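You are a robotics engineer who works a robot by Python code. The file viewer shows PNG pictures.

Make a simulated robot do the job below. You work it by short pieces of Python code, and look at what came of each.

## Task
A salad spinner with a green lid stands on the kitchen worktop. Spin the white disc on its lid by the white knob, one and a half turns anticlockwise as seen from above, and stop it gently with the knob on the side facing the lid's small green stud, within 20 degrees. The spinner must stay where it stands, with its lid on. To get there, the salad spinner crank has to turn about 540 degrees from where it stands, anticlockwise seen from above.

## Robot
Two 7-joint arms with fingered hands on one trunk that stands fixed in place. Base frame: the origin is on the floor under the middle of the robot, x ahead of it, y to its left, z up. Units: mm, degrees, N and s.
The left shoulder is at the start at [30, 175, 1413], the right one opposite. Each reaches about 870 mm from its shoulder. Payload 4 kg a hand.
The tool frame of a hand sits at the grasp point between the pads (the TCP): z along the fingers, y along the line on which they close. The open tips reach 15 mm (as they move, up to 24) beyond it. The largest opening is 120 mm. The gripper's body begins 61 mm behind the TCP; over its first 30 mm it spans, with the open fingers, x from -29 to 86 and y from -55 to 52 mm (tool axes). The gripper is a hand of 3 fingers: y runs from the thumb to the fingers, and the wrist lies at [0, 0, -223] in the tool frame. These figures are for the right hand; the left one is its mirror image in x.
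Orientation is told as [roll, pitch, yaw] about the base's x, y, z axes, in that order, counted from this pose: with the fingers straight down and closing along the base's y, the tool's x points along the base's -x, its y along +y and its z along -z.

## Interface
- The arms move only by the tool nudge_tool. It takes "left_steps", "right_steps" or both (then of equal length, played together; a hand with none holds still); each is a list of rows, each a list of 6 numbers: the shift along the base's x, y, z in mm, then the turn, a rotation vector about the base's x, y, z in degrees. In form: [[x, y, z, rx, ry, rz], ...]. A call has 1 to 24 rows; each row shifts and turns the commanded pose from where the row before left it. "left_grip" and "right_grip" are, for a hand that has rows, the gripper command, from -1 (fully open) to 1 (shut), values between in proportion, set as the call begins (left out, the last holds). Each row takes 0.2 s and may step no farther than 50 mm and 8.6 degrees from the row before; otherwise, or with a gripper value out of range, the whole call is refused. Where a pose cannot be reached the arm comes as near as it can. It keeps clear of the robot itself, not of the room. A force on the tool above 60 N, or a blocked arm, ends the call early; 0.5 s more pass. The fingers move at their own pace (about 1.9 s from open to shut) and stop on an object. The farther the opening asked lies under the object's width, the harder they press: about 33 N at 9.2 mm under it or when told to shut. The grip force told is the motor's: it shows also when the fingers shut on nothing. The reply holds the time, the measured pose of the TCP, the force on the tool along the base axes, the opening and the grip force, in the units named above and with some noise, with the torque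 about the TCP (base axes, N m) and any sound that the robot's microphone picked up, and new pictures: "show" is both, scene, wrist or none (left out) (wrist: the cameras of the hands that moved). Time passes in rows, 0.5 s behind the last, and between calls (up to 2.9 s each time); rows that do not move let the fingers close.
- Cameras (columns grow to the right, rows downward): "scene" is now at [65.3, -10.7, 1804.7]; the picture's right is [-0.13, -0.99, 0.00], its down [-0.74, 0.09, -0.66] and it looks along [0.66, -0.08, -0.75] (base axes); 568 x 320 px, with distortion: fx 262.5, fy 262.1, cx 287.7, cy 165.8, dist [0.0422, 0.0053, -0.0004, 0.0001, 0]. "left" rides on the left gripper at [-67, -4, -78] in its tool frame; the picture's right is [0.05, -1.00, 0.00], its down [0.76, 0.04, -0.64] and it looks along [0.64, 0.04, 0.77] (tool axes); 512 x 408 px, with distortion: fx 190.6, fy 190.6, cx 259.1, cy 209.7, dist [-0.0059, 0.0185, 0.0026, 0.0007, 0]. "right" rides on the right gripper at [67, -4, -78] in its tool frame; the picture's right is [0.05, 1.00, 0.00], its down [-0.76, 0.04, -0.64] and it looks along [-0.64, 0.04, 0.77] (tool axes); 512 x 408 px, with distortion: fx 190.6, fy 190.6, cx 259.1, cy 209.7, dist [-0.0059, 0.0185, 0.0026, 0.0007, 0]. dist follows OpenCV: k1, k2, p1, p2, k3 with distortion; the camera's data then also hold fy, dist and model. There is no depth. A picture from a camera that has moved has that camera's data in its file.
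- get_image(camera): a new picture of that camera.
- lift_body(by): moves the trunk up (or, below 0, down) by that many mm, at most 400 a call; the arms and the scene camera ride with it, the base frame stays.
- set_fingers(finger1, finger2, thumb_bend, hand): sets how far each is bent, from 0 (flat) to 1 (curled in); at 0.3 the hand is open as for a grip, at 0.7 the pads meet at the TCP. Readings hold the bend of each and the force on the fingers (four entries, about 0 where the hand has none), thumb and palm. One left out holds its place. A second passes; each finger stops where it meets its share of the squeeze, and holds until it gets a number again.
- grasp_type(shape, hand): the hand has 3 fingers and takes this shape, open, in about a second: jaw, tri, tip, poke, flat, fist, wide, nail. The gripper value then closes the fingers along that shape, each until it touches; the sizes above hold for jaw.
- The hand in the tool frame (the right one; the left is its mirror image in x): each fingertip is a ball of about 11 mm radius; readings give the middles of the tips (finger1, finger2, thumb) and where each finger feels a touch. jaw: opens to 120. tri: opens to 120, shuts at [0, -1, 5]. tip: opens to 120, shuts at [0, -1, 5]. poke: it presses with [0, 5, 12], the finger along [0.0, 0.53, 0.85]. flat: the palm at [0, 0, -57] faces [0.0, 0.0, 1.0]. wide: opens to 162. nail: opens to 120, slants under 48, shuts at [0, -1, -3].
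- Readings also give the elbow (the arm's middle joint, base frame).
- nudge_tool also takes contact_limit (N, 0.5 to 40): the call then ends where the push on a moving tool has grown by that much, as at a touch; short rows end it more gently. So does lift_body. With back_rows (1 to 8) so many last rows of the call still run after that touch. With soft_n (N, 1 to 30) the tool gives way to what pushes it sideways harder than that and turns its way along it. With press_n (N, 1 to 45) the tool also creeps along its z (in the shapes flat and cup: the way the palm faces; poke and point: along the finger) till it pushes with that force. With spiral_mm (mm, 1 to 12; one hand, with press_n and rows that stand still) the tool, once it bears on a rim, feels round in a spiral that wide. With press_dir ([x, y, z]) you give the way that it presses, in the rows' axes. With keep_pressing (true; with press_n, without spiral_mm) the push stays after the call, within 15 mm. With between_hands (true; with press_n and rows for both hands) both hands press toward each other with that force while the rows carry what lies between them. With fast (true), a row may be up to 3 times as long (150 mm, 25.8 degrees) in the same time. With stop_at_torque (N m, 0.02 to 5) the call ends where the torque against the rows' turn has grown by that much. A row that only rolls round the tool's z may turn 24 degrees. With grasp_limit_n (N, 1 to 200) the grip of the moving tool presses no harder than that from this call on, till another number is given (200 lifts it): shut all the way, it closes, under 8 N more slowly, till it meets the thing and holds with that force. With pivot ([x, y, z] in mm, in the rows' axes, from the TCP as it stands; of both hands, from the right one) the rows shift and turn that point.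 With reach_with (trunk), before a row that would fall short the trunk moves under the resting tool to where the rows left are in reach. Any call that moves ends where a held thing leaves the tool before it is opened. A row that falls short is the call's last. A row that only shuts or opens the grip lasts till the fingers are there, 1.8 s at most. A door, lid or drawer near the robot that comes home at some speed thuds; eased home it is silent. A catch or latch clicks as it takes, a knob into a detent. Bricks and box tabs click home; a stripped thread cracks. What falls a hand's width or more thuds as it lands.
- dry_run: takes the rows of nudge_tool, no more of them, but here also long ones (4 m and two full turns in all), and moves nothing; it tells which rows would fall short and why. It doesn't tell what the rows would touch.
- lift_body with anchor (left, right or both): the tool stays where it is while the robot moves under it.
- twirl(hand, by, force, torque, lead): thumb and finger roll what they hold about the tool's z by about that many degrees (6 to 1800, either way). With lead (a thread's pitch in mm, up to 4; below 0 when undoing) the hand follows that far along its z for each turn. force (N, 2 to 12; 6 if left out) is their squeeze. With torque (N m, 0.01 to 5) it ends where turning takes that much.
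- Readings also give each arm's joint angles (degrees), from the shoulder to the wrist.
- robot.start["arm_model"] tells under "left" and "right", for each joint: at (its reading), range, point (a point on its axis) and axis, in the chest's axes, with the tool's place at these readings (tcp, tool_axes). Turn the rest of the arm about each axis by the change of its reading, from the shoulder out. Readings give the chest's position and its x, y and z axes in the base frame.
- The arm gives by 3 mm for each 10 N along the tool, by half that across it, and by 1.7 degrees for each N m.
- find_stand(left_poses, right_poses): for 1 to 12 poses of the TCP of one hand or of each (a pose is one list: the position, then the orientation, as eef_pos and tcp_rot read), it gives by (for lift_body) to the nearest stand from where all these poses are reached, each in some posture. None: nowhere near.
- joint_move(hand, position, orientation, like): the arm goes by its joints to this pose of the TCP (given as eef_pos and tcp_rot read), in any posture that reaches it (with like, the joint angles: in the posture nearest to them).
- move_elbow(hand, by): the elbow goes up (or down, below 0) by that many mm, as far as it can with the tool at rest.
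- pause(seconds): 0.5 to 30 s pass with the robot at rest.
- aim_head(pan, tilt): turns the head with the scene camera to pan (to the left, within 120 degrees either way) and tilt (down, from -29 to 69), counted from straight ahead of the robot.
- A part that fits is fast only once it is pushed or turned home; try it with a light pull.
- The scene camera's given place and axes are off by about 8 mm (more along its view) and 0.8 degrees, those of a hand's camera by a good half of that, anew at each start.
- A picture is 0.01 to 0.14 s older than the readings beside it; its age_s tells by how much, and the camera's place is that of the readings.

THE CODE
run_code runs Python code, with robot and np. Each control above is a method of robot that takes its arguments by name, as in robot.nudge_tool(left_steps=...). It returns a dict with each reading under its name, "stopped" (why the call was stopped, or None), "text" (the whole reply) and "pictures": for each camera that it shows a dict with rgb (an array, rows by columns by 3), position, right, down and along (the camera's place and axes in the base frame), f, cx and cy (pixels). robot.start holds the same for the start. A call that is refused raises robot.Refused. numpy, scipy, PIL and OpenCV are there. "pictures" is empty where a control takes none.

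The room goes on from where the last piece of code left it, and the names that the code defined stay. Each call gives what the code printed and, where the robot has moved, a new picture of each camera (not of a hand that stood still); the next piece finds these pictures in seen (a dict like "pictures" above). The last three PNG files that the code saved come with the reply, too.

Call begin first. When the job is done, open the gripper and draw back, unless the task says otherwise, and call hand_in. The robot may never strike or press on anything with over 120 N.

Request:
begin()

```text
The code runs in /workdir/runs/start0.
t: 0.0
left_eef_pos: [428.3, 130.4, 1432.4]
left_tcp_rot: [0.1, 0.0, 0.0]
left_force: [-0.5, 0.3, 1.0]
left_ft_torque: [0.02, -0.02, 0.02]
left_width: 119.6
left_grasp_force: 0.1
left_shape: jaw
left_bend: [0.3, 0.3, 0.3]
left_finger forces: [0.1, 0.0, 0.0, 0.0, 0.0, 0.1]
left_fingertips: [[-15.8, 71.0, 4.5], [15.3, 71.6, 5.6], [0.2, -72.7, 2.8]]
left_joint angles: [-18.6, 15.6, -1.3, 99.7, -19.8, 72.0, 114.7]
left_elbow: [149.6, 247.5, 1716.6]
right_eef_pos: [392.6, -278.0, 1436.8]
right_tcp_rot: [0.0, 0.0, 0.0]
right_force: [0.4, -0.4, -0.1]
right_ft_torque: [-0.03, -0.02, -0.03]
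right_width: 120.2
right_grasp_force: 0.1
right_shape: jaw
right_bend: [0.3, 0.3, 0.3]
right_finger forces: [0.0, 0.0, 0.0, 0.0, 0.1, 0.0]
right_fingertips: [[15.7, 69.7, 4.2], [-14.7, 70.1, 5.5], [0.2, -71.2, 2.7]]
right_joint angles: [3.0, 4.0, 1.1, 104.4, -21.2, 72.1, -85.3]
right_elbow: [90.7, -289.8, 1726.0]
trunk travel left (down, up): [-475.0, 65.0]
chest position: [-0.2, -0.1, 1412.6]
chest axes: [[1.0, 0.0, -0.0003], [0.0, 1.0, 0.0], [0.0003, 0.0, 1.0]]
head pan, tilt: [-7.2, 48.3]
at 0 s; pictures: scene, right, left
```

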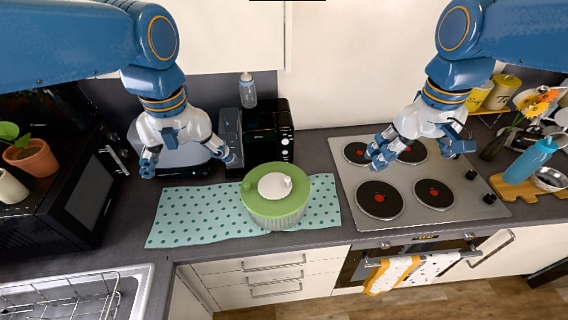

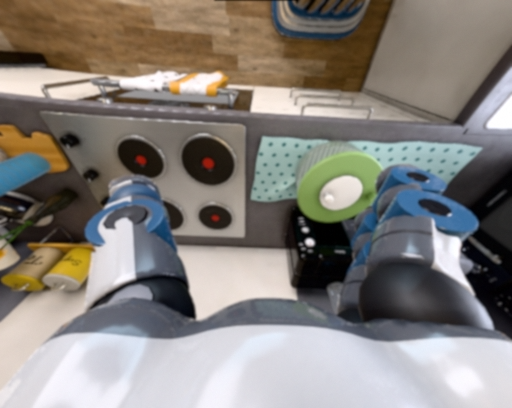

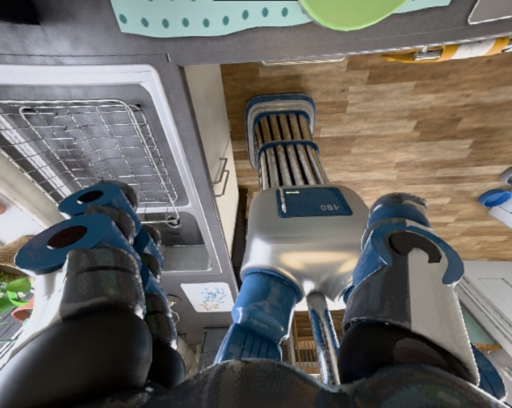

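```python
from PIL import Image
import cv2
print(robot.start.keys())
for k,p in robot.start['pictures'].items():
    print(k,{a:(b if a!='rgb' else b.shape) for a,b in p.items()})
print(robot.start['arm_model'])
def crop(p,box,s,name):
    im=Image.fromarray(p['rgb']).crop(box)
    im=im.resize((im.width*s,im.height*s),Image.BICUBIC); im.save(name)
P=robot.start['pictures']
crop(P['scene'],(220,140,340,250),8,'a.png')
crop(P['right'],(280,120,400,240),8,'b.png')
```

```text
dict_keys(['stopped', 'text', 't', 'left_eef_pos', 'left_tcp_rot', 'left_force', 'left_ft_torque', 'left_width', 'left_grasp_force', 'left_shape', 'left_bend', 'left_finger forces', 'left_fingertips', 'left_joint angles', 'left_elbow', 'right_eef_pos', 'right_tcp_rot', 'right_force', 'right_ft_torque', 'right_width', 'right_grasp_force', 'right_shape', 'right_bend', 'right_finger forces', 'right_fingertips', 'right_joint angles', 'right_elbow', 'trunk travel left (down, up)', 'chest position', 'chest axes', 'head pan, tilt', 'pictures', 'arm_model'])
scene {'position': array([  65.3,  -10.7, 1804.7]), 'right': array([-0.1251, -0.9921,  0.    ]), 'down': array([-0.7415,  0.0935, -0.6644]), 'along': array([ 0.6591, -0.0831, -0.7474]), 'f': 262.5, 'cx': 287.7, 'cy': 165.8, 'fy': 262.1, 'dist': array([ 0.0422,  0.0053, -0.0004,  0.0001,  0.    ]), 'model': 'radial', 'age_s': 0.036, 'rgb': (320, 568, 3)}
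right {'position': array([ 325.1, -281.9, 1514.5]), 'right': array([-5.320e-02,  9.986e-01, -7.000e-04]), 'down': array([0.7635, 0.0411, 0.6445]), 'along': array([ 0.6435,  0.0338, -0.7646]), 'f': 190.6, 'cx': 259.1, 'cy': 209.7, 'fy': 190.6, 'dist': array([-0.0059,  0.0185,  0.0026,  0.0007,  0.    ]), 'model': 'radial', 'age_s': 0.02, 'rgb': (408, 512, 3)}
left {'position': array([ 496.4,  126.7, 1511.2]), 'right': array([-5.430e-02, -9.985e-01, -3.000e-04]), 'down': array([-0.7639,  0.0413,  0.644 ]), 'along': array([-0.6431,  0.0352, -0.7649]), 'f': 190.6, 'cx': 259.1, 'cy': 209.7, 'fy': 190.6, 'dist': array([-0.0059,  0.0185,  0.0026,  0.0007,  0.    ]), 'model': 'radial', 'age_s': 0.022, 'rgb': (408, 512, 3)}
{'left': {'at': [-18.6, 15.56, -1.33, 99.69, -19.77, 71.98, 114.65], 'range': [[-129.0, 129.0], [-84.0, 118.0], [-147.0, 147.0], [2.0, 147.0], [-164.0, 164.0], [-115.0, 115.0], [-172.0, 172.0]], 'point': [[29.6, 120.1, -150.1], [29.6, 175.0, 0.2], [54.9, 200.0, 93.5], [147.2, 245.3, 305.6], [246.7, 212.9, 307.5], [427.3, 130.1, 242.9], [427.4, 130.1, 172.9]], 'axis': [[-0.0003, 0.3429, 0.9394], [0.319, 0.8903, -0.3249], [-0.2539, -0.25, -0.9344], [0.2977, 0.8989, -0.3214], [-0.8644, 0.3967, 0.3089], [0.4172, 0.9088, 0.0003], [-0.0005, -0.0001, 1.0]], 'slides': [False, False, False, False, False, False, False], 'tcp': [427.4, 130.1, 20.4], 'tool_axes': [[-1.0, 0.0001, -0.0005], [0.0001, 1.0, 0.0001], [0.0005, 0.0001, -1.0]]}, 'right': {'at': [3.01, 4.01, 1.09, 104.41, -21.18, 72.08, -85.26], 'range': [[-129.0, 129.0], [-84.0, 118.0], [-147.0, 147.0], [2.0, 147.0], [-164.0, 164.0], [-115.0, 115.0], [-172.0, 172.0]], 'point': [[29.6, -120.1, -150.1], [29.6, -175.0, 0.2], [36.5, -209.5, 93.6], [88.6, -290.3, 308.9], [193.2, -294.6, 310.6], [391.3, -278.1, 246.4],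 [391.3, -278.1, 176.4]], 'axis': [[0.0003, 0.3429, -0.9394], [0.0524, 0.9381, 0.3424], [0.0696, -0.3455, 0.9358], [0.0334, 0.9384, 0.344], [0.9484, 0.0789, -0.3073], [-0.0829, 0.9966, 0.0002], [0.0004, 0.0002, -1.0]], 'slides': [False, False, False, False, False, False, False], 'tcp': [391.4, -278.1, 23.8], 'tool_axes': [[-1.0, -0.0002, -0.0004], [-0.0002, 1.0, 0.0002], [0.0004, 0.0002, -1.0]]}}
at 0 s; pictures: a.png, b.png
```

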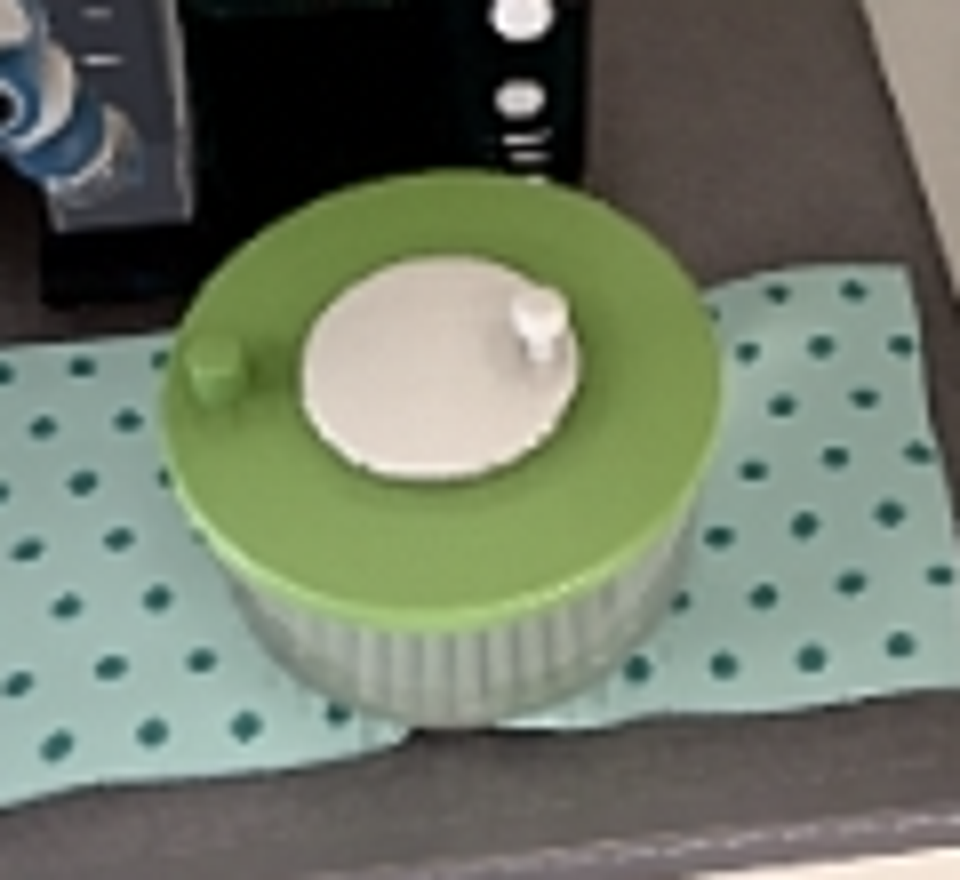

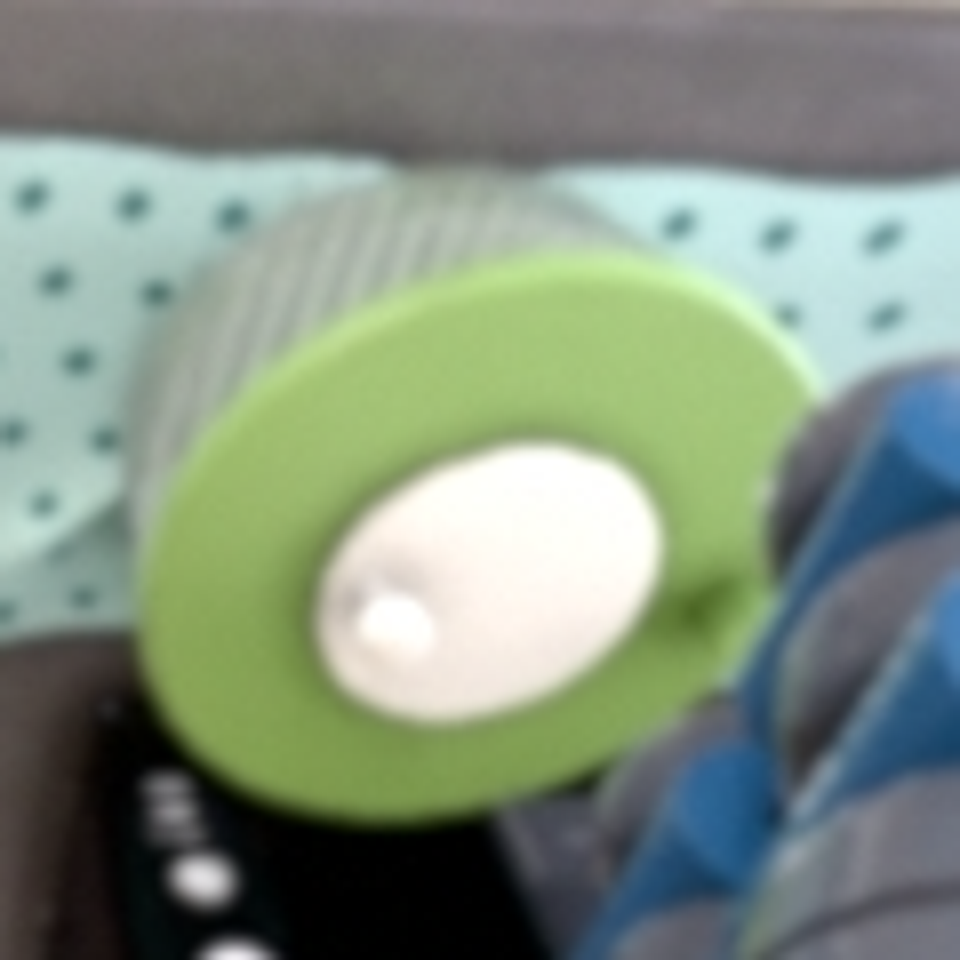

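```python
def ray(p,u,v):
    K=np.array([[p['f'],0,p['cx']],[0,p.get('fy',p['f']),p['cy']],[0,0,1]])
    x,y=cv2.undistortPoints(np.array([[[u,v]]],float),K,np.array(p['dist']))[0,0]
    d=x*p['right']+y*p['down']+p['along']
    return np.array(p['position'],float),d/np.linalg.norm(d)
def proj(p,X):
    X=np.atleast_2d(X)-p['position']
    c=np.stack([X@p['right'],X@p['down'],X@p['along']],1)
    K=np.array([[p['f'],0,p['cx']],[0,p.get('fy',p['f']),p['cy']],[0,0,1]])
    return cv2.projectPoints(c,np.zeros(3),np.zeros(3),K,np.array(p['dist']))[0][:,0]
def tri(rs):
    A=np.zeros((3,3));b=np.zeros(3)
    for o,d in rs:
        M=np.eye(3)-np.outer(d,d);A+=M;b+=M@o
    X=np.linalg.solve(A,b)
    return X,[np.linalg.norm(np.cross(X-o,d)) for o,d in rs]
def atz(p,u,v,z):
    o,d=ray(p,u,v);return o+d*(z-o[2])/d[2]
S=lambda x,y:ray(P['scene'],220+x/8-.5,140+y/8-.5)
R_=lambda x,y:ray(P['right'],280+x/8-.5,120+y/8-.5)
print('knob',tri([S(540,312),R_(397,627)]))
print('disc',tri([S(441,366),R_(490,582)]))
print('button',tri([S(520,98),R_(203,880)]))
print('dot',tri([S(637,668),R_(232,216)]))
print('dot',tri([S(723,664),R_(134,205)]))
for z in (1040,1060,1080):
  for n,(x,y) in dict(l=(162,410),r=(724,370),far=(440,170),near=(445,615),dl=(302,378),dr=(580,355),df=(440,255),dn=(441,478),stud=(215,355)).items():
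    print(z,n,atz(P['scene'],220+x/8-.5,140+y/8-.5,z).round())
```

```text
knob (array([ 620.64193033,  -78.86773167, 1106.13357364]), [np.float64(2.6410301858137766), np.float64(2.6410301858137073)])
disc (array([ 622.80991098,  -35.5471801 , 1072.98883644]), [np.float64(2.4236822751490936), np.float64(2.4236822751494382)])
button (array([ 813.42873319,  -92.0109656 , 1039.32038125]), [np.float64(3.543015193743721), np.float64(3.5430151937436696)])
dot (array([ 549.91800652, -114.63079448,  927.21779203]), [np.float64(0.5220721044391976), np.float64(0.5220721044391765)])
dot (array([ 546.58943815, -154.4898016 ,  928.80857358]), [np.float64(0.9586782231005943), np.float64(0.9586782231006661)])
1040 l [ 642.   90. 1040.]
1040 r [ 633. -164. 1040.]
1040 far [ 773.  -47. 1040.]
1040 near [ 521.  -26. 1040.]
1040 dl [ 652.   27. 1040.]
1040 dr [ 649. -100. 1040.]
1040 df [ 718.  -42. 1040.]
1040 dn [ 590.  -31. 1040.]
1040 stud [ 670.   66. 1040.]
1060 l [ 627.   87. 1060.]
1060 r [ 618. -160. 1060.]
1060 far [ 754.  -46. 1060.]
1060 near [ 510.  -26. 1060.]
1060 dl [ 637.   26. 1060.]
1060 dr [ 634.  -98. 1060.]
1060 df [ 701.  -41. 1060.]
1060 dn [ 576.  -30. 1060.]
1060 stud [ 655.   64. 1060.]
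1080 l [ 612.   85. 1080.]
1080 r [ 603. -156. 1080.]
1080 far [ 736.  -45. 1080.]
1080 near [ 498.  -25. 1080.]
1080 dl [ 622.   25. 1080.]
1080 dr [ 619.  -96. 1080.]
1080 df [ 683.  -40. 1080.]
1080 dn [ 562.  -30. 1080.]
1080 stud [ 639.   62. 1080.]
at 0 s; pictures: none, as the robot has not moved
```

```python
from scipy.spatial.transform import Rotation as Rot
last=robot.start
R0=np.diag([-1.,1,-1])
def Rof(rpy): return Rot.from_euler('xyz',rpy,degrees=True).as_matrix()@R0
def rows_to(hand,pos,rpy=None,step=35,astep=6,cur=None):
    cur=cur or last
    d=np.array(pos,float)-np.array(cur[hand+'_eef_pos'])
    rv=np.zeros(3)
    if rpy is not None:
        rv=Rot.from_matrix(Rof(rpy)@Rof(cur[hand+'_tcp_rot']).T).as_rotvec(degrees=True)
    n=int(max(1,np.ceil(np.linalg.norm(d)/step),np.ceil(np.linalg.norm(rv)/astep)))
    return [list(np.r_[d,rv]/n)]*n
def brief(r,hands=('left','right')):
    print('t',r['t'],'stopped',r['stopped'])
    for h in hands:
        if h+'_eef_pos' in r:
            print(' ',h,r[h+'_eef_pos'],r[h+'_tcp_rot'],'F',r[h+'_force'],'T',r[h+'_ft_torque'],'w',r[h+'_width'],'g',r[h+'_grasp_force'],'j',r[h+'_joint angles'])
def go(hand,pos,rpy=None,step=35,astep=6,**kw):
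    global last
    rows=rows_to(hand,pos,rpy,step,astep)
    while rows:
        r=robot.nudge_tool(**{hand+'_steps':rows[:24]},**kw); rows=rows[24:]
        last={**last,**r}
        if r['stopped']: break
    brief(r,(hand,))
    return r
print(robot.dry_run(right_steps=rows_to('right',[560,-60,1250],[0,0,0]))['text'])
r=go('right',[560,-60,1250],[0,0,0])
print(r['text'])
V=[]
V.append(robot.get_image(camera='right')['pictures']['right'])
```

```text
every row is in reach
right fingertips at the last pose, as now bent (base frame): [[544.0, 10.0, 1245.0], [574.0, 10.0, 1245.0], [559.0, -132.0, 1247.0]]
t 2.6 stopped None
  right [559.4, -60.7, 1250.3] [0.0, 0.0, 0.0] F [0.6, -0.3, -0.2] T [0.03, -0.03, 0.0] w 120.2 g 0.0 j [-11.2, 51.5, 4.0, 77.3, -26.6, 59.2, -60.8]
t: 2.6
left_eef_pos: [429.1, 130.2, 1433.9]
left_tcp_rot: [0.1, 0.0, 0.0]
left_force: [0.7, 0.3, 0.4]
left_ft_torque: [0.03, -0.01, 0.01]
left_width: 119.6
left_grasp_force: 0.0
left_shape: jaw
left_bend: [0.3, 0.3, 0.3]
left_finger forces: [0.1, 0.0, 0.0, 0.0, 0.0, 0.0]
left_fingertips: [[-15.8, 71.0, 4.5], [15.3, 71.6, 5.6], [0.2, -72.7, 2.8]]
left_joint angles: [-18.6, 15.6, -1.3, 99.7, -19.8, 72.0, 114.7]
left_elbow: [149.6, 247.5, 1716.6]
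right_eef_pos: [559.4, -60.7, 1250.3]
right_tcp_rot: [0.0, 0.0, 0.0]
right_force: [0.6, -0.3, -0.2]
right_ft_torque: [0.03, -0.03, 0.0]
right_width: 120.2
right_grasp_force: 0.0
right_shape: jaw
right_bend: [0.3, 0.3, 0.3]
right_finger forces: [0.1, 0.1, 0.0, 0.1, 0.0, 0.0]
right_fingertips: [[15.7, 69.7, 4.2], [-14.7, 70.1, 5.5], [0.2, -71.2, 2.7]]
right_joint angles: [-11.2, 51.5, 4.0, 77.3, -26.6, 59.2, -60.8]
right_elbow: [310.7, -181.5, 1601.4]
right joints allow a turn about the tool's z of: [280.0, -130.0]
trunk travel left (down, up): [-475.0, 65.0]
chest position: [-0.6, -0.6, 1412.7]
chest axes: [[1.0, 0.0, 0.0001], [0.0, 1.0, 0.0004], [-0.0001, -0.0004, 1.0]]
head pan, tilt: [-7.2, 48.4]
at 3 s; pictures: scene, right
```

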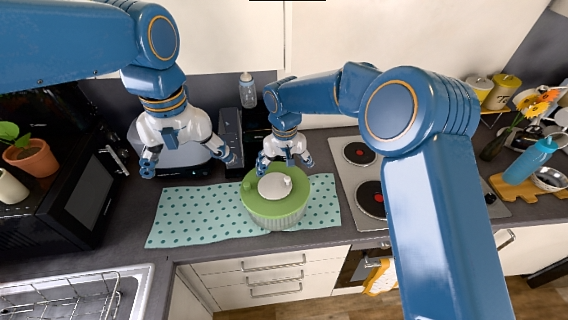

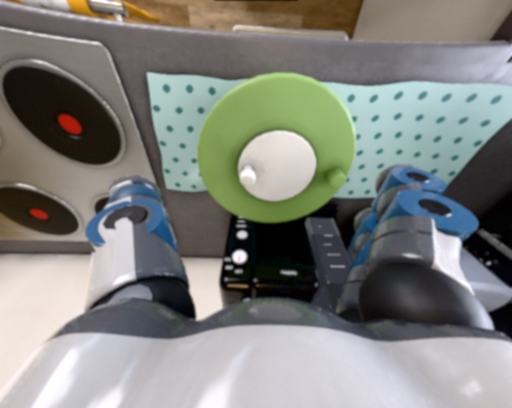

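```python
r=go('right',[570,-45,1180],[0,0,0])
V.append(robot.get_image(camera='right')['pictures']['right'])
r=go('right',[500,-70,1170],[0,0,0])
V.append(robot.get_image(camera='right')['pictures']['right'])
for i,p in enumerate(V):
    c=proj(p,[622,-35,1073])[0]; print(c,p['position'])
boxes=[]
for i,p in enumerate(V):
    c=proj(p,[622,-35,1073])[0].astype(int)
    b=(c[0]-120,c[1]-100,c[0]+120,c[1]+100); boxes.append(b); print(b)
    crop(p,b,5,f'v{i}.png')
```

```text
t 3.8 stopped None
  right [569.3, -45.0, 1177.9] [0.0, 0.0, 0.0] F [-1.0, 0.2, 0.5] T [0.0, 0.03, -0.01] w 120.2 g 0.0 j [-10.6, 60.5, 2.9, 73.9, -27.9, 53.6, -59.5]
t 4.8 stopped None
  right [500.3, -69.1, 1171.7] [0.0, -0.1, 0.0] F [-0.7, -0.4, 0.3] T [0.02, -0.01, -0.02] w 120.2 g 0.0 j [-11.1, 50.7, 0.2, 96.1, -30.8, 41.4, -54.0]
[274.35873362 166.61148107] [ 492.1  -64.6 1326.9]
[264.03936795 186.66101487] [ 503.1  -47.4 1255.9]
[278.55197853 233.86137588] [ 432.   -72.3 1249.1]
(np.int64(154), np.int64(66), np.int64(394), np.int64(266))
(np.int64(144), np.int64(86), np.int64(384), np.int64(286))
(np.int64(158), np.int64(133), np.int64(398), np.int64(333))
at 5 s; pictures: scene, right, v0.png, v1.png, v2.png
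```

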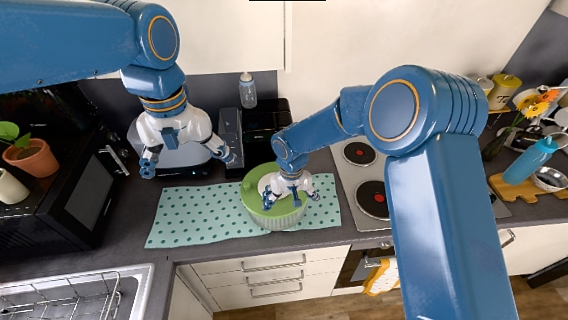

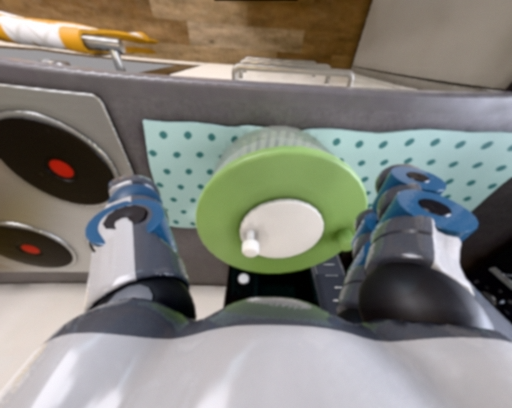

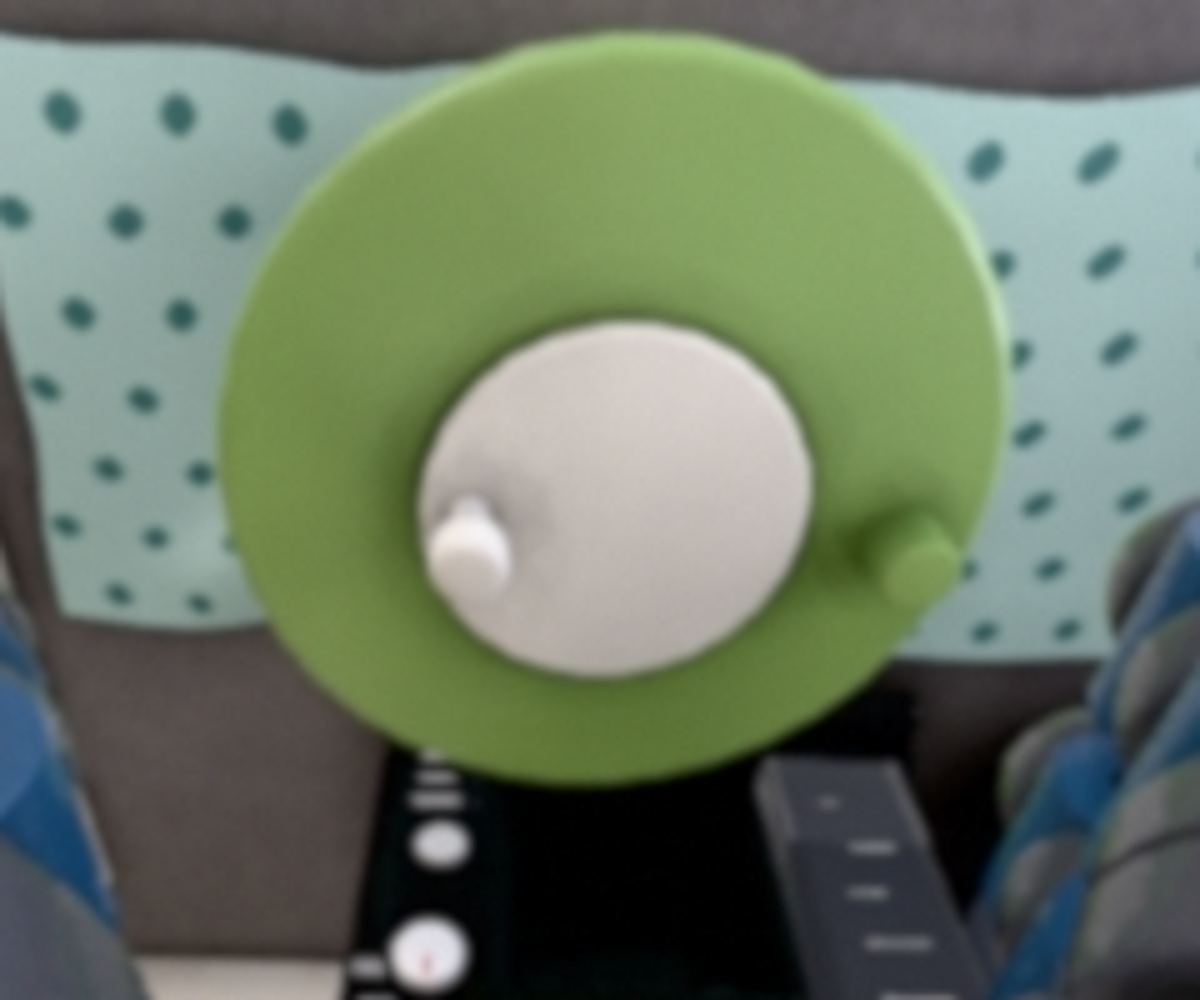

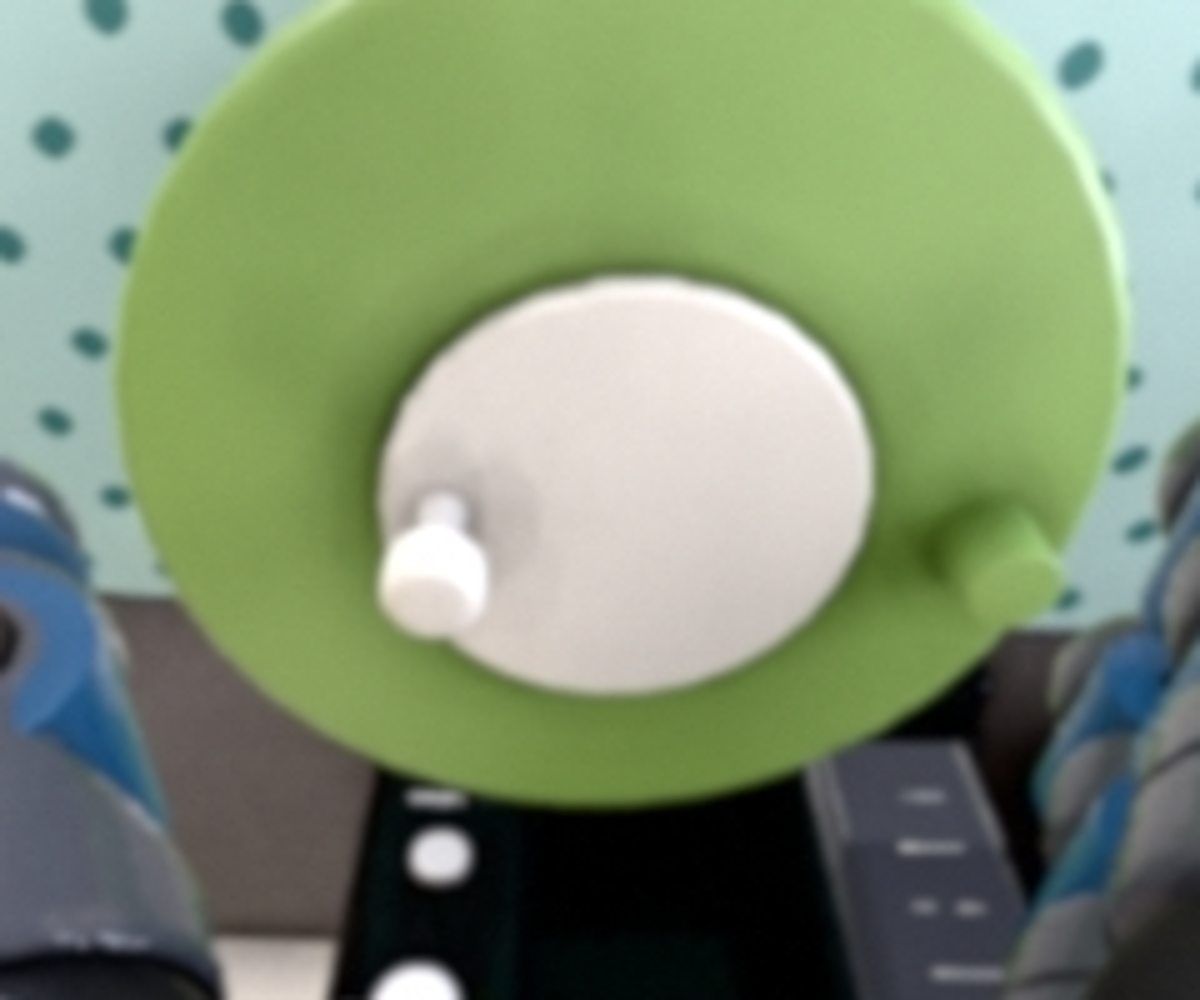

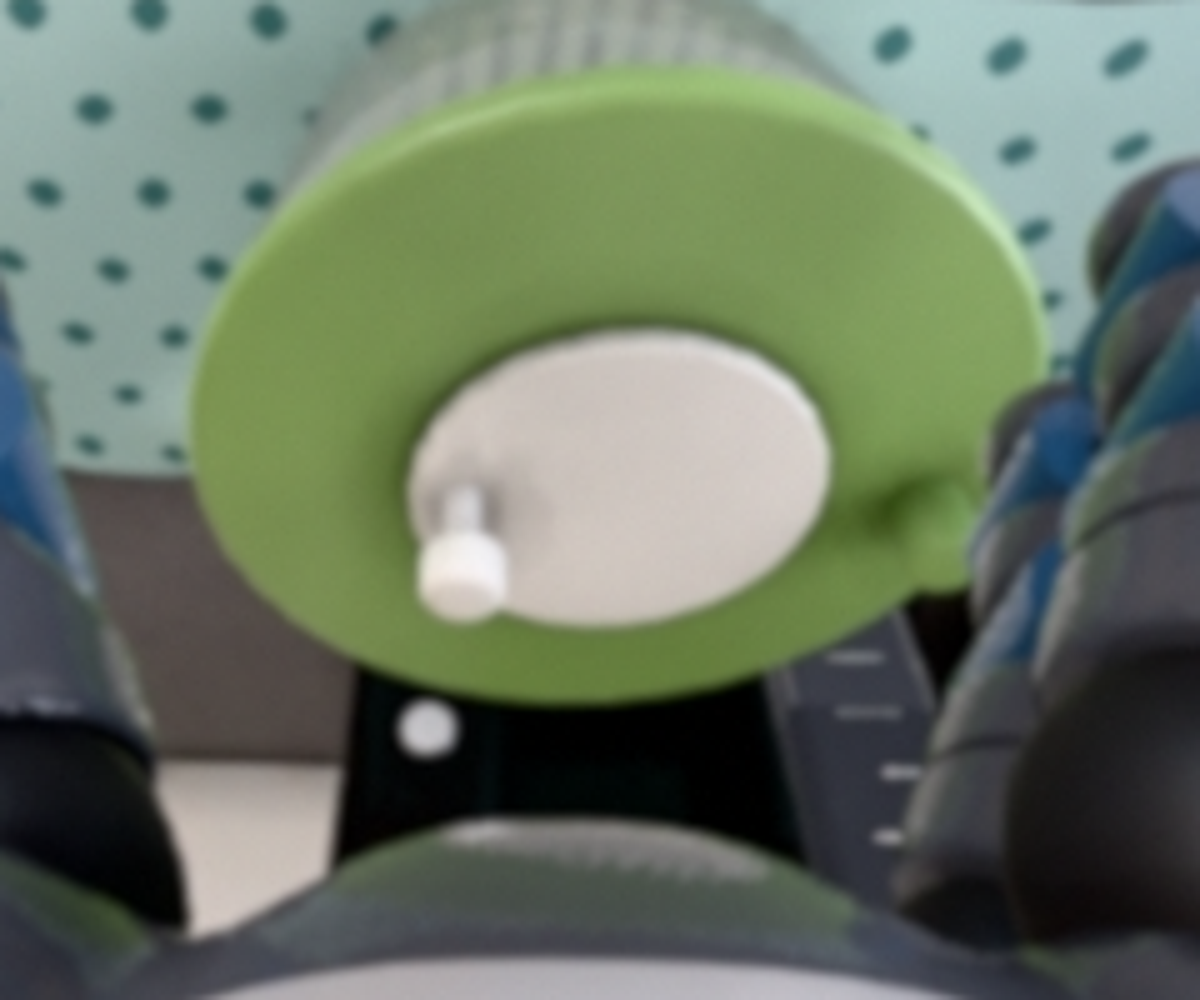

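```python
from scipy.optimize import least_squares
from scipy import ndimage as ndi
def vr(i,x,y): return ray(V[i],boxes[i][0]+x/5-.5,boxes[i][1]+y/5-.5)
print('knob top',tri([vr(0,468,568),vr(1,429,598),vr(2,462,594)]))
print('post foot',tri([vr(0,472,508),vr(1,443,505),vr(2,464,495)]))
print('stud top',tri([vr(0,919,573),vr(1,1017,584)]))
def edgepts(p,c3,rad,inner=True,n=120,span=0.2):
    # radial scan for the white->green edge
    im=p['rgb'].astype(float); g=im[...,1]-im[...,2]
    out=[]
    for a in np.linspace(0,2*np.pi,n,endpoint=False):
        rr=np.linspace(rad*(1-span),rad*(1+span),81)
        X=np.array(c3)+np.outer(rr,[np.cos(a),np.sin(a),0])
        uv=proj(p,X)
        ch=im[...,2]
        s=ndi.map_coordinates(ch,[uv[:,1],uv[:,0]],order=1)
        hi=np.median(s[:12]);lo=np.median(s[-12:])
        if hi-lo<70: continue
        k=np.where(s<(hi+lo)/2)[0]
        if len(k)==0 or k[0]==0: continue
        k=k[0]; f=(s[k-1]-(hi+lo)/2)/(s[k-1]-s[k])
        out.append((a,*(uv[k-1]+(uv[k]-uv[k-1])*f)))
    return np.array(out)
views=V+[P['right'],P['scene']]
E=[edgepts(p,[622,-35,1073],60,span=.3) for p in views]
def fit(idx):
    Rs=[[ray(views[i],u,v) for a,u,v in E[i]] for i in idx]
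    O=np.array([o for R in Rs for o,d in R]);D=np.array([d for R in Rs for o,d in R])
    def res(q):
        X=O+D*((q[2]-O[:,2])/D[:,2])[:,None]
        return np.hypot(X[:,0]-q[0],X[:,1]-q[1])-q[3]
    s=least_squares(res,[622,-35,1073,60],loss='soft_l1',f_scale=.5)
    return s.x.round(1),np.median(abs(s.fun)).round(2)
for idx in ([0,1,2],[0,1,2,3],[0,1],[1,2],[0,2],[0,1,2,3,4]): print(idx,fit(idx))
```

```text
knob top (array([ 631.96242318,  -72.87129869, 1095.90139004]), [np.float64(0.9537887137716597), np.float64(0.8738254583198862), np.float64(0.1006693261187804)])
post foot (array([ 630.82027983,  -73.40419663, 1062.04309908]), [np.float64(0.7247166567521138), np.float64(0.6655521780191285), np.float64(0.1232194713524547)])
stud top (array([ 635.95941859,   62.79144645, 1077.95713766]), [np.float64(1.310544833928449), np.float64(1.310544833928607)])
[0, 1, 2] (array([ 634.8,  -29.1, 1058.7,   60.3]), np.float64(0.62))
[0, 1, 2, 3] (array([ 633.9,  -29.2, 1059.8,   59.9]), np.float64(0.65))
[0, 1] (array([ 633.9,  -29.4, 1060.4,   59.8]), np.float64(0.45))
[1, 2] (array([ 636. ,  -28.3, 1057.4,   60.7]), np.float64(0.64))
[0, 2] (array([ 634.4,  -29.5, 1059.2,   60.1]), np.float64(0.63))
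[0, 1, 2, 3, 4] (array([ 633. ,  -30.1, 1061.5,   59.5]), np.float64(0.97))
at 5 s; pictures: none, as the robot has not moved
```

```python
for pos,yaw in (([625,-80,1190],80),([625,20,1190],-80)):
    d=robot.dry_run(right_steps=rows_to('right',pos,[0,0,yaw]))['text']; print(d)
    if 'every row is in reach' in d:
        if yaw<0: go('right',[600,-30,1200],[0,0,0],astep=8)
        r=go('right',pos,[0,0,yaw],astep=8)
        robot.pause(seconds=0.5)
        V.append(robot.get_image(camera='right')['pictures']['right'])
for i,p in enumerate(V):
    if i<3: continue
    c=proj(p,[634,-29,1060])[0].astype(int)
    b=(c[0]-120,c[1]-100,c[0]+120,c[1]+100); boxes.append(b); print(b)
    crop(p,b,5,f'v{i}.png')
```

```text
every row is in reach
right fingertips at the last pose, as now bent (base frame): [[553.0, -83.0, 1185.0], [558.0, -54.0, 1185.0], [696.0, -93.0, 1187.0]]
t 7.6 stopped None
  right [625.5, -80.1, 1190.1] [0.0, 0.2, 80.1] F [-1.0, -0.6, -0.6] T [-0.03, -0.01, -0.02] w 120.2 g 0.1 j [0.2, 68.4, 20.1, 54.5, -42.2, 68.2, -142.5]
Traceback (most recent call last):
  File "code6", line 3, in <module>
    d=robot.dry_run(right_steps=rows_to('right',pos,[0,0,yaw]))['text']; print(d)
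      ~~~~~~~~~~~~~^^^^^^^^^^^^^^^^^^^^^^^^^^^^^^^^^^^^^^^^^^^^
Refused: the rows must be a list of 1 to 24 entries
at 8 s; pictures: scene, right
```

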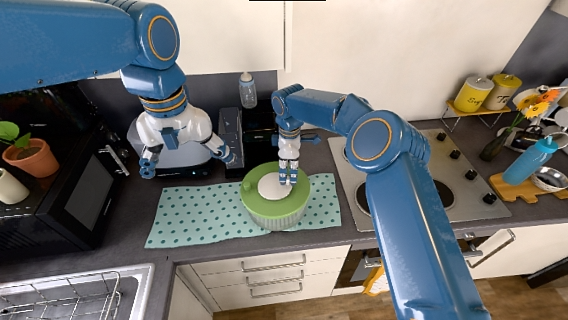

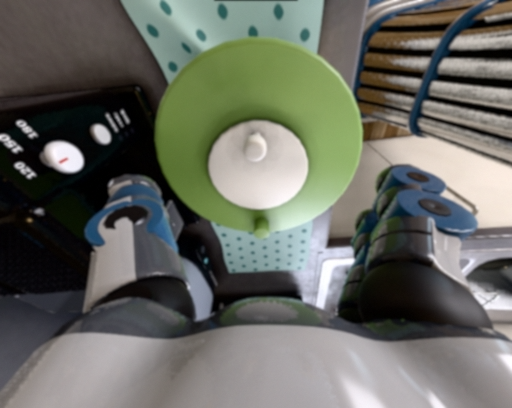

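```python
go('right',[600,-30,1200],[0,0,0],astep=8)
d=robot.dry_run(right_steps=rows_to('right',[620,10,1190],[0,0,-80]))['text']; print(d)
if 'every row is in reach' in d:
    r=go('right',[620,10,1190],[0,0,-80],astep=8)
    robot.pause(seconds=0.5)
    V.append(robot.get_image(camera='right')['pictures']['right'])
for i,p in enumerate(V):
    if i<3: continue
    c=proj(p,[634,-29,1060])[0].astype(int)
    b=(c[0]-120,c[1]-100,c[0]+120,c[1]+100); boxes.append(b); print(b)
    crop(p,b,5,f'v{i}.png')
```

```text
t 10.7 stopped None
  right [599.6, -29.9, 1200.8] [-0.2, -0.1, -0.1] F [-0.7, 0.6, -0.6] T [0.0, -0.01, 0.02] w 120.2 g 0.1 j [-11.0, 64.6, 5.8, 61.6, -28.5, 62.0, -60.8]
every row is in reach
right fingertips at the last pose, as now bent (base frame): [[686.0, 38.0, 1184.0], [692.0, 8.0, 1184.0], [549.0, -2.0, 1186.0]]
t 13.1 stopped None
  right [620.1, 8.9, 1188.7] [0.0, 0.0, -80.3] F [0.3, 1.0, 0.2] T [-0.02, -0.01, -0.01] w 120.2 g 0.1 j [-19.5, 74.3, -8.4, 45.7, -12.1, 66.6, 12.6]
(np.int64(134), np.int64(75), np.int64(374), np.int64(275))
(np.int64(143), np.int64(68), np.int64(383), np.int64(268))
at 14 s; pictures: scene, right, v3.png, v4.png
```

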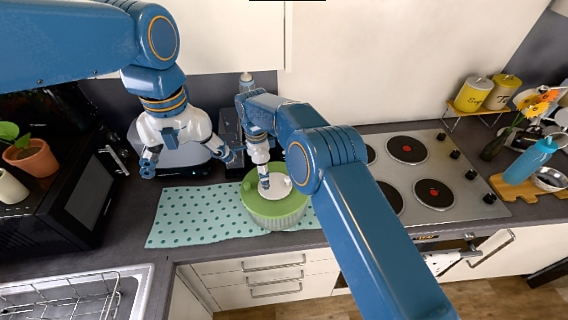

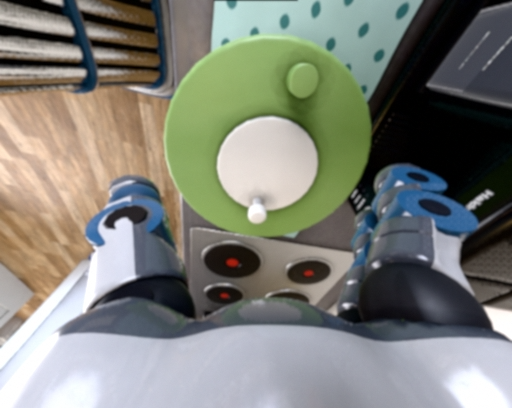

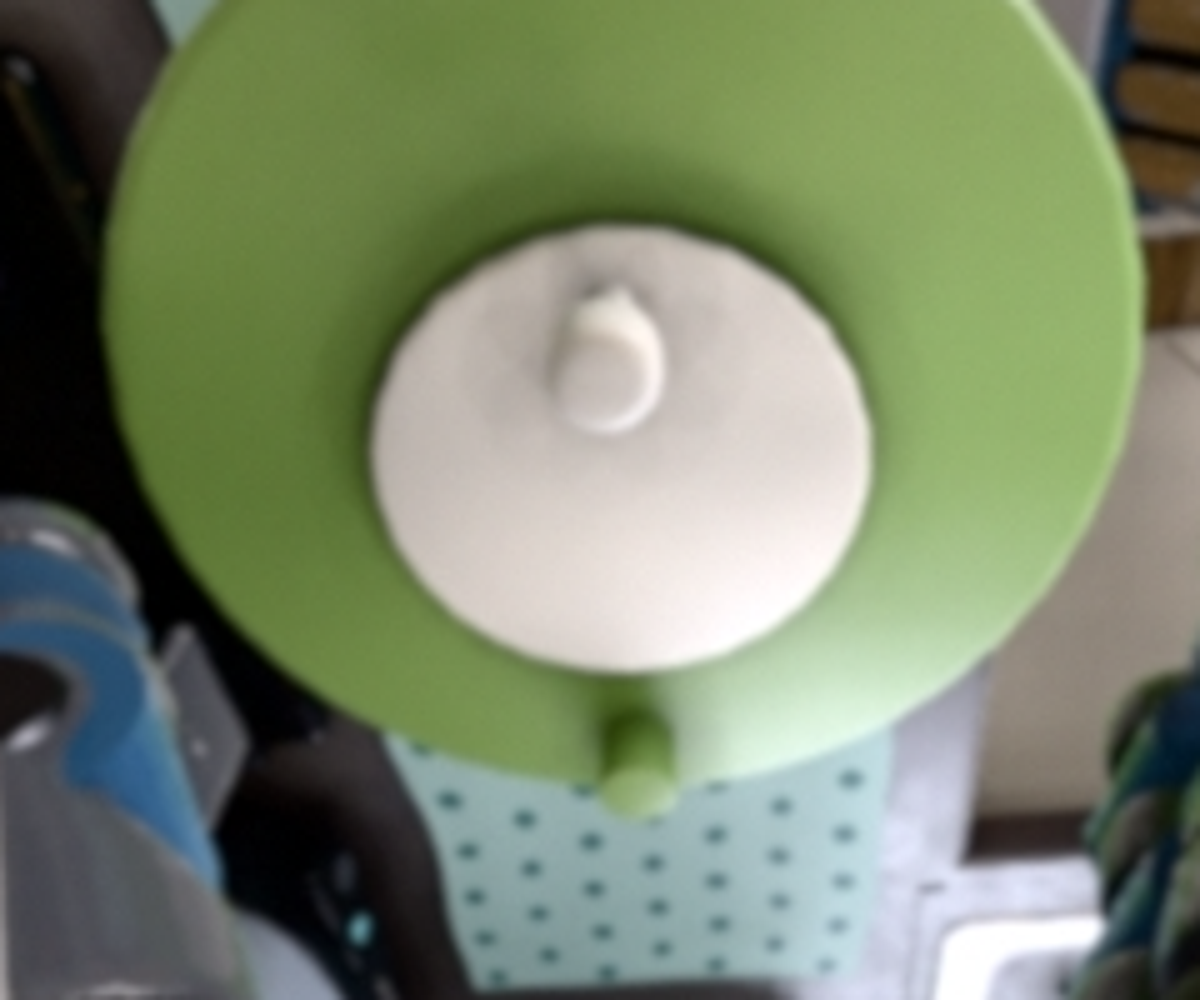

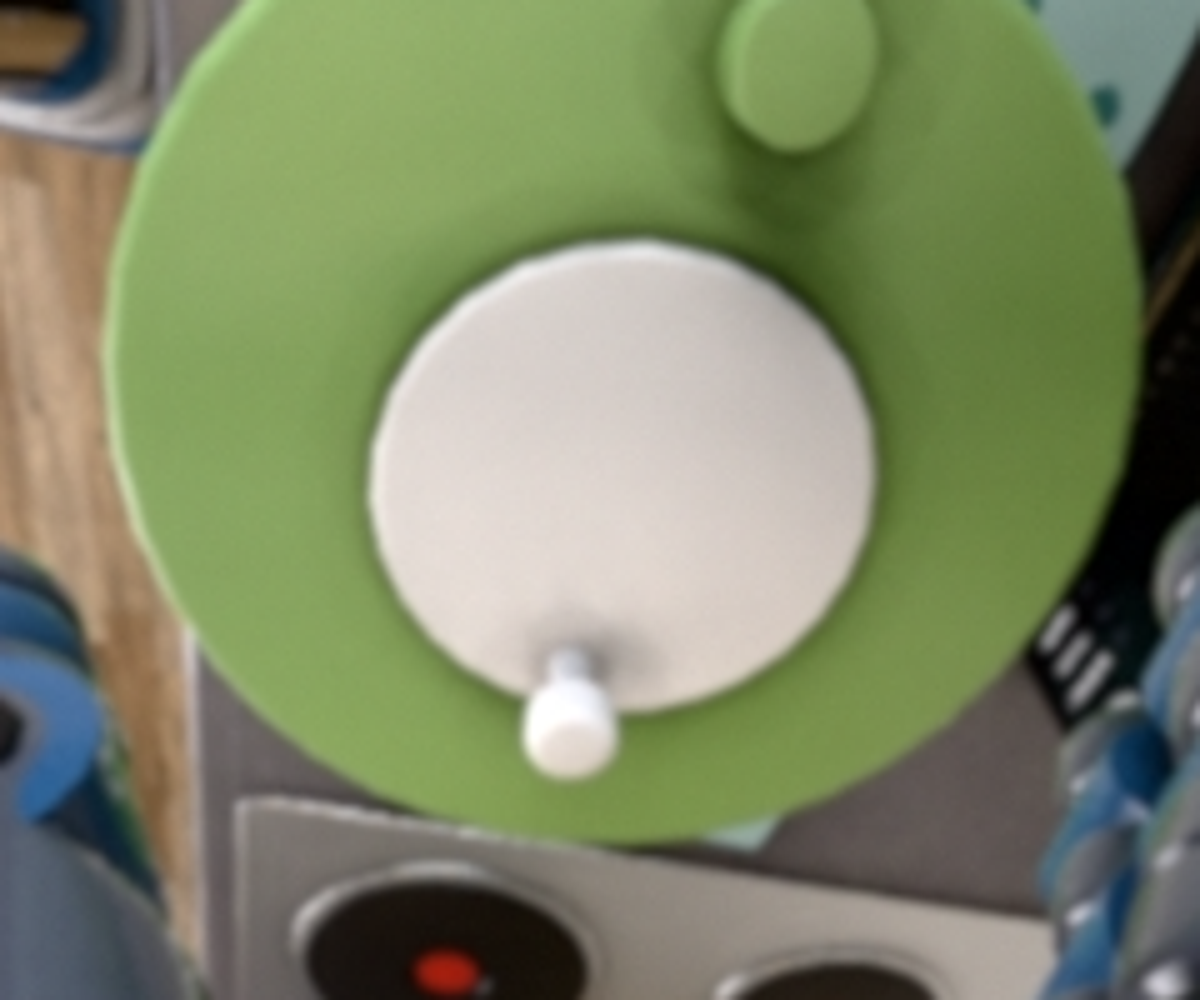

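```python
views=V+[P['right']]
E=[edgepts(p,[632,-31,1061],60,span=.3) for p in views]
kn={0:(468,568),1:(429,598),2:(462,594),3:(604,385),4:(569,746)}
st={0:(919,573),1:(1017,584),3:(639,790),4:(803,58)}
def corr(p,m):
    Rc=np.stack([p['right'],p['down'],p['along']],1)
    R2=Rc@Rot.from_rotvec(m[3:],degrees=True).as_matrix()
    q=dict(p);q['position']=p['position']+Rc@m[:3];q['right'],q['down'],q['along']=R2.T
    return q
def rays(p,uv):
    K=np.array([[p['f'],0,p['cx']],[0,p.get('fy',p['f']),p['cy']],[0,0,1]])
    xy=cv2.undistortPoints(np.array(uv,float).reshape(-1,1,2),K,np.array(p['dist']))[:,0]
    return np.outer(xy[:,0],p['right'])+np.outer(xy[:,1],p['down'])+p['along']
def res(q):
    m=q[10:16];out=[]
    for i,p in enumerate(views):
        pc=corr(p,m);D=rays(pc,E[i][:,1:]);O=pc['position']
        X=O+D*((q[2]-O[2])/D[:,2])[:,None]
        out+=list((np.hypot(X[:,0]-q[0],X[:,1]-q[1])-q[3])*0.2)
        for dd,X in ((kn,q[4:7]),(st,q[7:10])):
            if i in dd:
                out+=list(proj(pc,X)[0]-(np.array(boxes[i][:2])+np.array(dd[i])/5-.5))
    out+=list(m[:3]/4)+list(m[3:]/.4)
    return np.array(out)
s=least_squares(res,[632,-31,1061,60,631,-73,1096,636,62,1078,0,0,0,0,0,0],loss='soft_l1')
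q=s.x;print(q.round(1),np.sqrt(np.mean(s.fun**2)))
print(np.sqrt(np.diag(np.linalg.inv(s.jac.T@s.jac))).round(1))
M=q[10:]
C=q[:3];Kn=q[4:7];St=q[7:10]
for X in (Kn,St): print(np.hypot(*(X-C)[:2]),np.degrees(np.arctan2(*(X-C)[1::-1])))
r=go('right',[600,-60,1200],[0,0,0],astep=8)
r=robot.grasp_type(shape='tri',hand='right');print(r['right_fingertips'])
for g in (0.3,0.5,0.6,0.7):
    r=robot.nudge_tool(right_steps=[[0]*6]*4,right_grip=g); last={**last,**r}
    print(g,r['right_width'],r['right_fingertips'],r['right_bend'])
```

```text
[ 6.3430e+02 -3.3400e+01  1.0607e+03  5.9800e+01  6.3180e+02 -7.6200e+01
  1.0975e+03  6.4150e+02  6.3900e+01  1.0703e+03 -4.5000e+00  7.0000e-01
  8.0000e-01  0.0000e+00  1.0000e-01  1.0000e-01] 0.37519000528676294
[0.4 0.4 4.3 0.4 0.7 0.8 4.4 0.9 1.  4.7 0.6 2.7 3.2 0.2 0.1 0.2]
42.886032328023155 -93.37473525632566
97.57844776816155 85.76423250498087
t 16.1 stopped None
  right [599.3, -58.4, 1199.5] [0.3, -0.1, 0.5] F [-0.3, -0.2, 1.0] T [0.0, -0.01, 0.03] w 120.2 g 0.2 j [-8.1, 62.3, 5.9, 64.4, -28.6, 60.5, -63.7]
[[15.7, 69.7, 4.2], [-14.7, 70.1, 5.5], [0.2, -71.2, 2.7]]
0.3 40.7 [[15.5, 30.9, 4.8], [-14.6, 31.7, 5.1], [-0.3, -32.3, 3.1]] [0.56, 0.56, 0.56]
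0.5 30.3 [[14.6, 24.8, 4.4], [-15.0, 25.1, 5.6], [-0.4, -27.4, 2.9]] [0.6, 0.6, 0.6]
0.6 24.5 [[14.8, 21.6, 3.6], [-15.0, 21.7, 4.8], [0.3, -24.2, 2.9]] [0.63, 0.63, 0.62]
0.7 17.0 [[15.4, 19.8, 5.2], [-14.8, 20.0, 4.8], [-0.1, -21.0, 3.4]] [0.64, 0.64, 0.65]
at 24 s; pictures: scene, right
```

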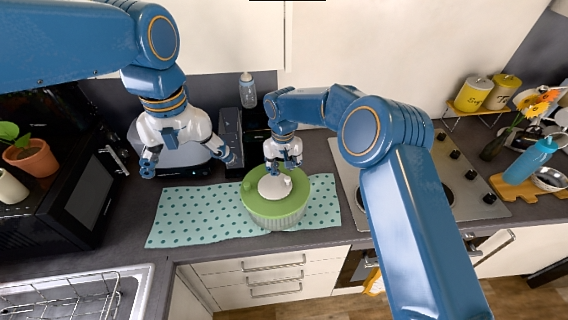

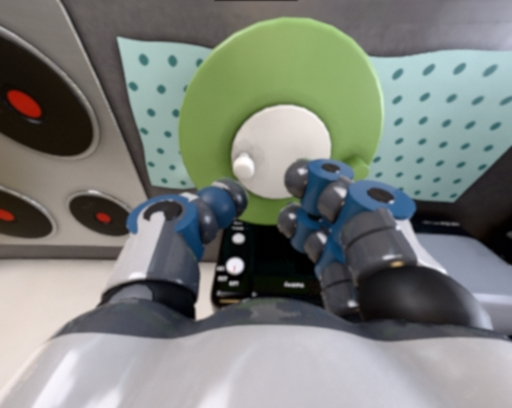

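```python
from PIL import ImageDraw
def overlay(p,box,s,name,circles=(),balls=()):
    im=Image.fromarray(p['rgb']).crop(box); im=im.resize((im.width*s,im.height*s),Image.BICUBIC)
    d=ImageDraw.Draw(im)
    a=np.linspace(0,2*np.pi,60)
    def line(X,col):
        uv=(proj(p,X)+.5-np.array(box[:2]))*s
        d.line([tuple(x) for x in uv],fill=col,width=1)
    for c,r,col in circles:
        line(np.array(c)+r*np.stack([np.cos(a),np.sin(a),0*a],1),col)
    for c,r,col in balls:
        v=c-p['position'];v/=np.linalg.norm(v);e1=np.cross(v,[0,1,.1]);e1/=np.linalg.norm(e1);e2=np.cross(v,e1)
        line(c+r*(np.outer(np.cos(a),e1)+np.outer(np.sin(a),e2)),col)
    im.save(name)
def tips(r,h='right'):
    return [np.array(r[h+'_eef_pos'])+Rof(r[h+'_tcp_rot'])@np.array(t) for t in r[h+'_fingertips']]
g=robot.get_image(camera='right');p=g['pictures']['right']
circ=[(Kn,11.5,'red'),(Kn-[0,0,16],11.5,'blue'),(C,60,'red'),(St,13,'red')]
overlay(corr(p,M),(190,130,350,260),7,'a.png',circ,[(t,11,'yellow') for t in tips(r)])
overlay(corr(V[2],M),(220,210,300,270),12,'b.png',circ)
overlay(corr(V[4],M),(220,170,300,240),12,'c.png',circ)
```

```text
at 24 s; pictures: a.png, b.png, c.png
```

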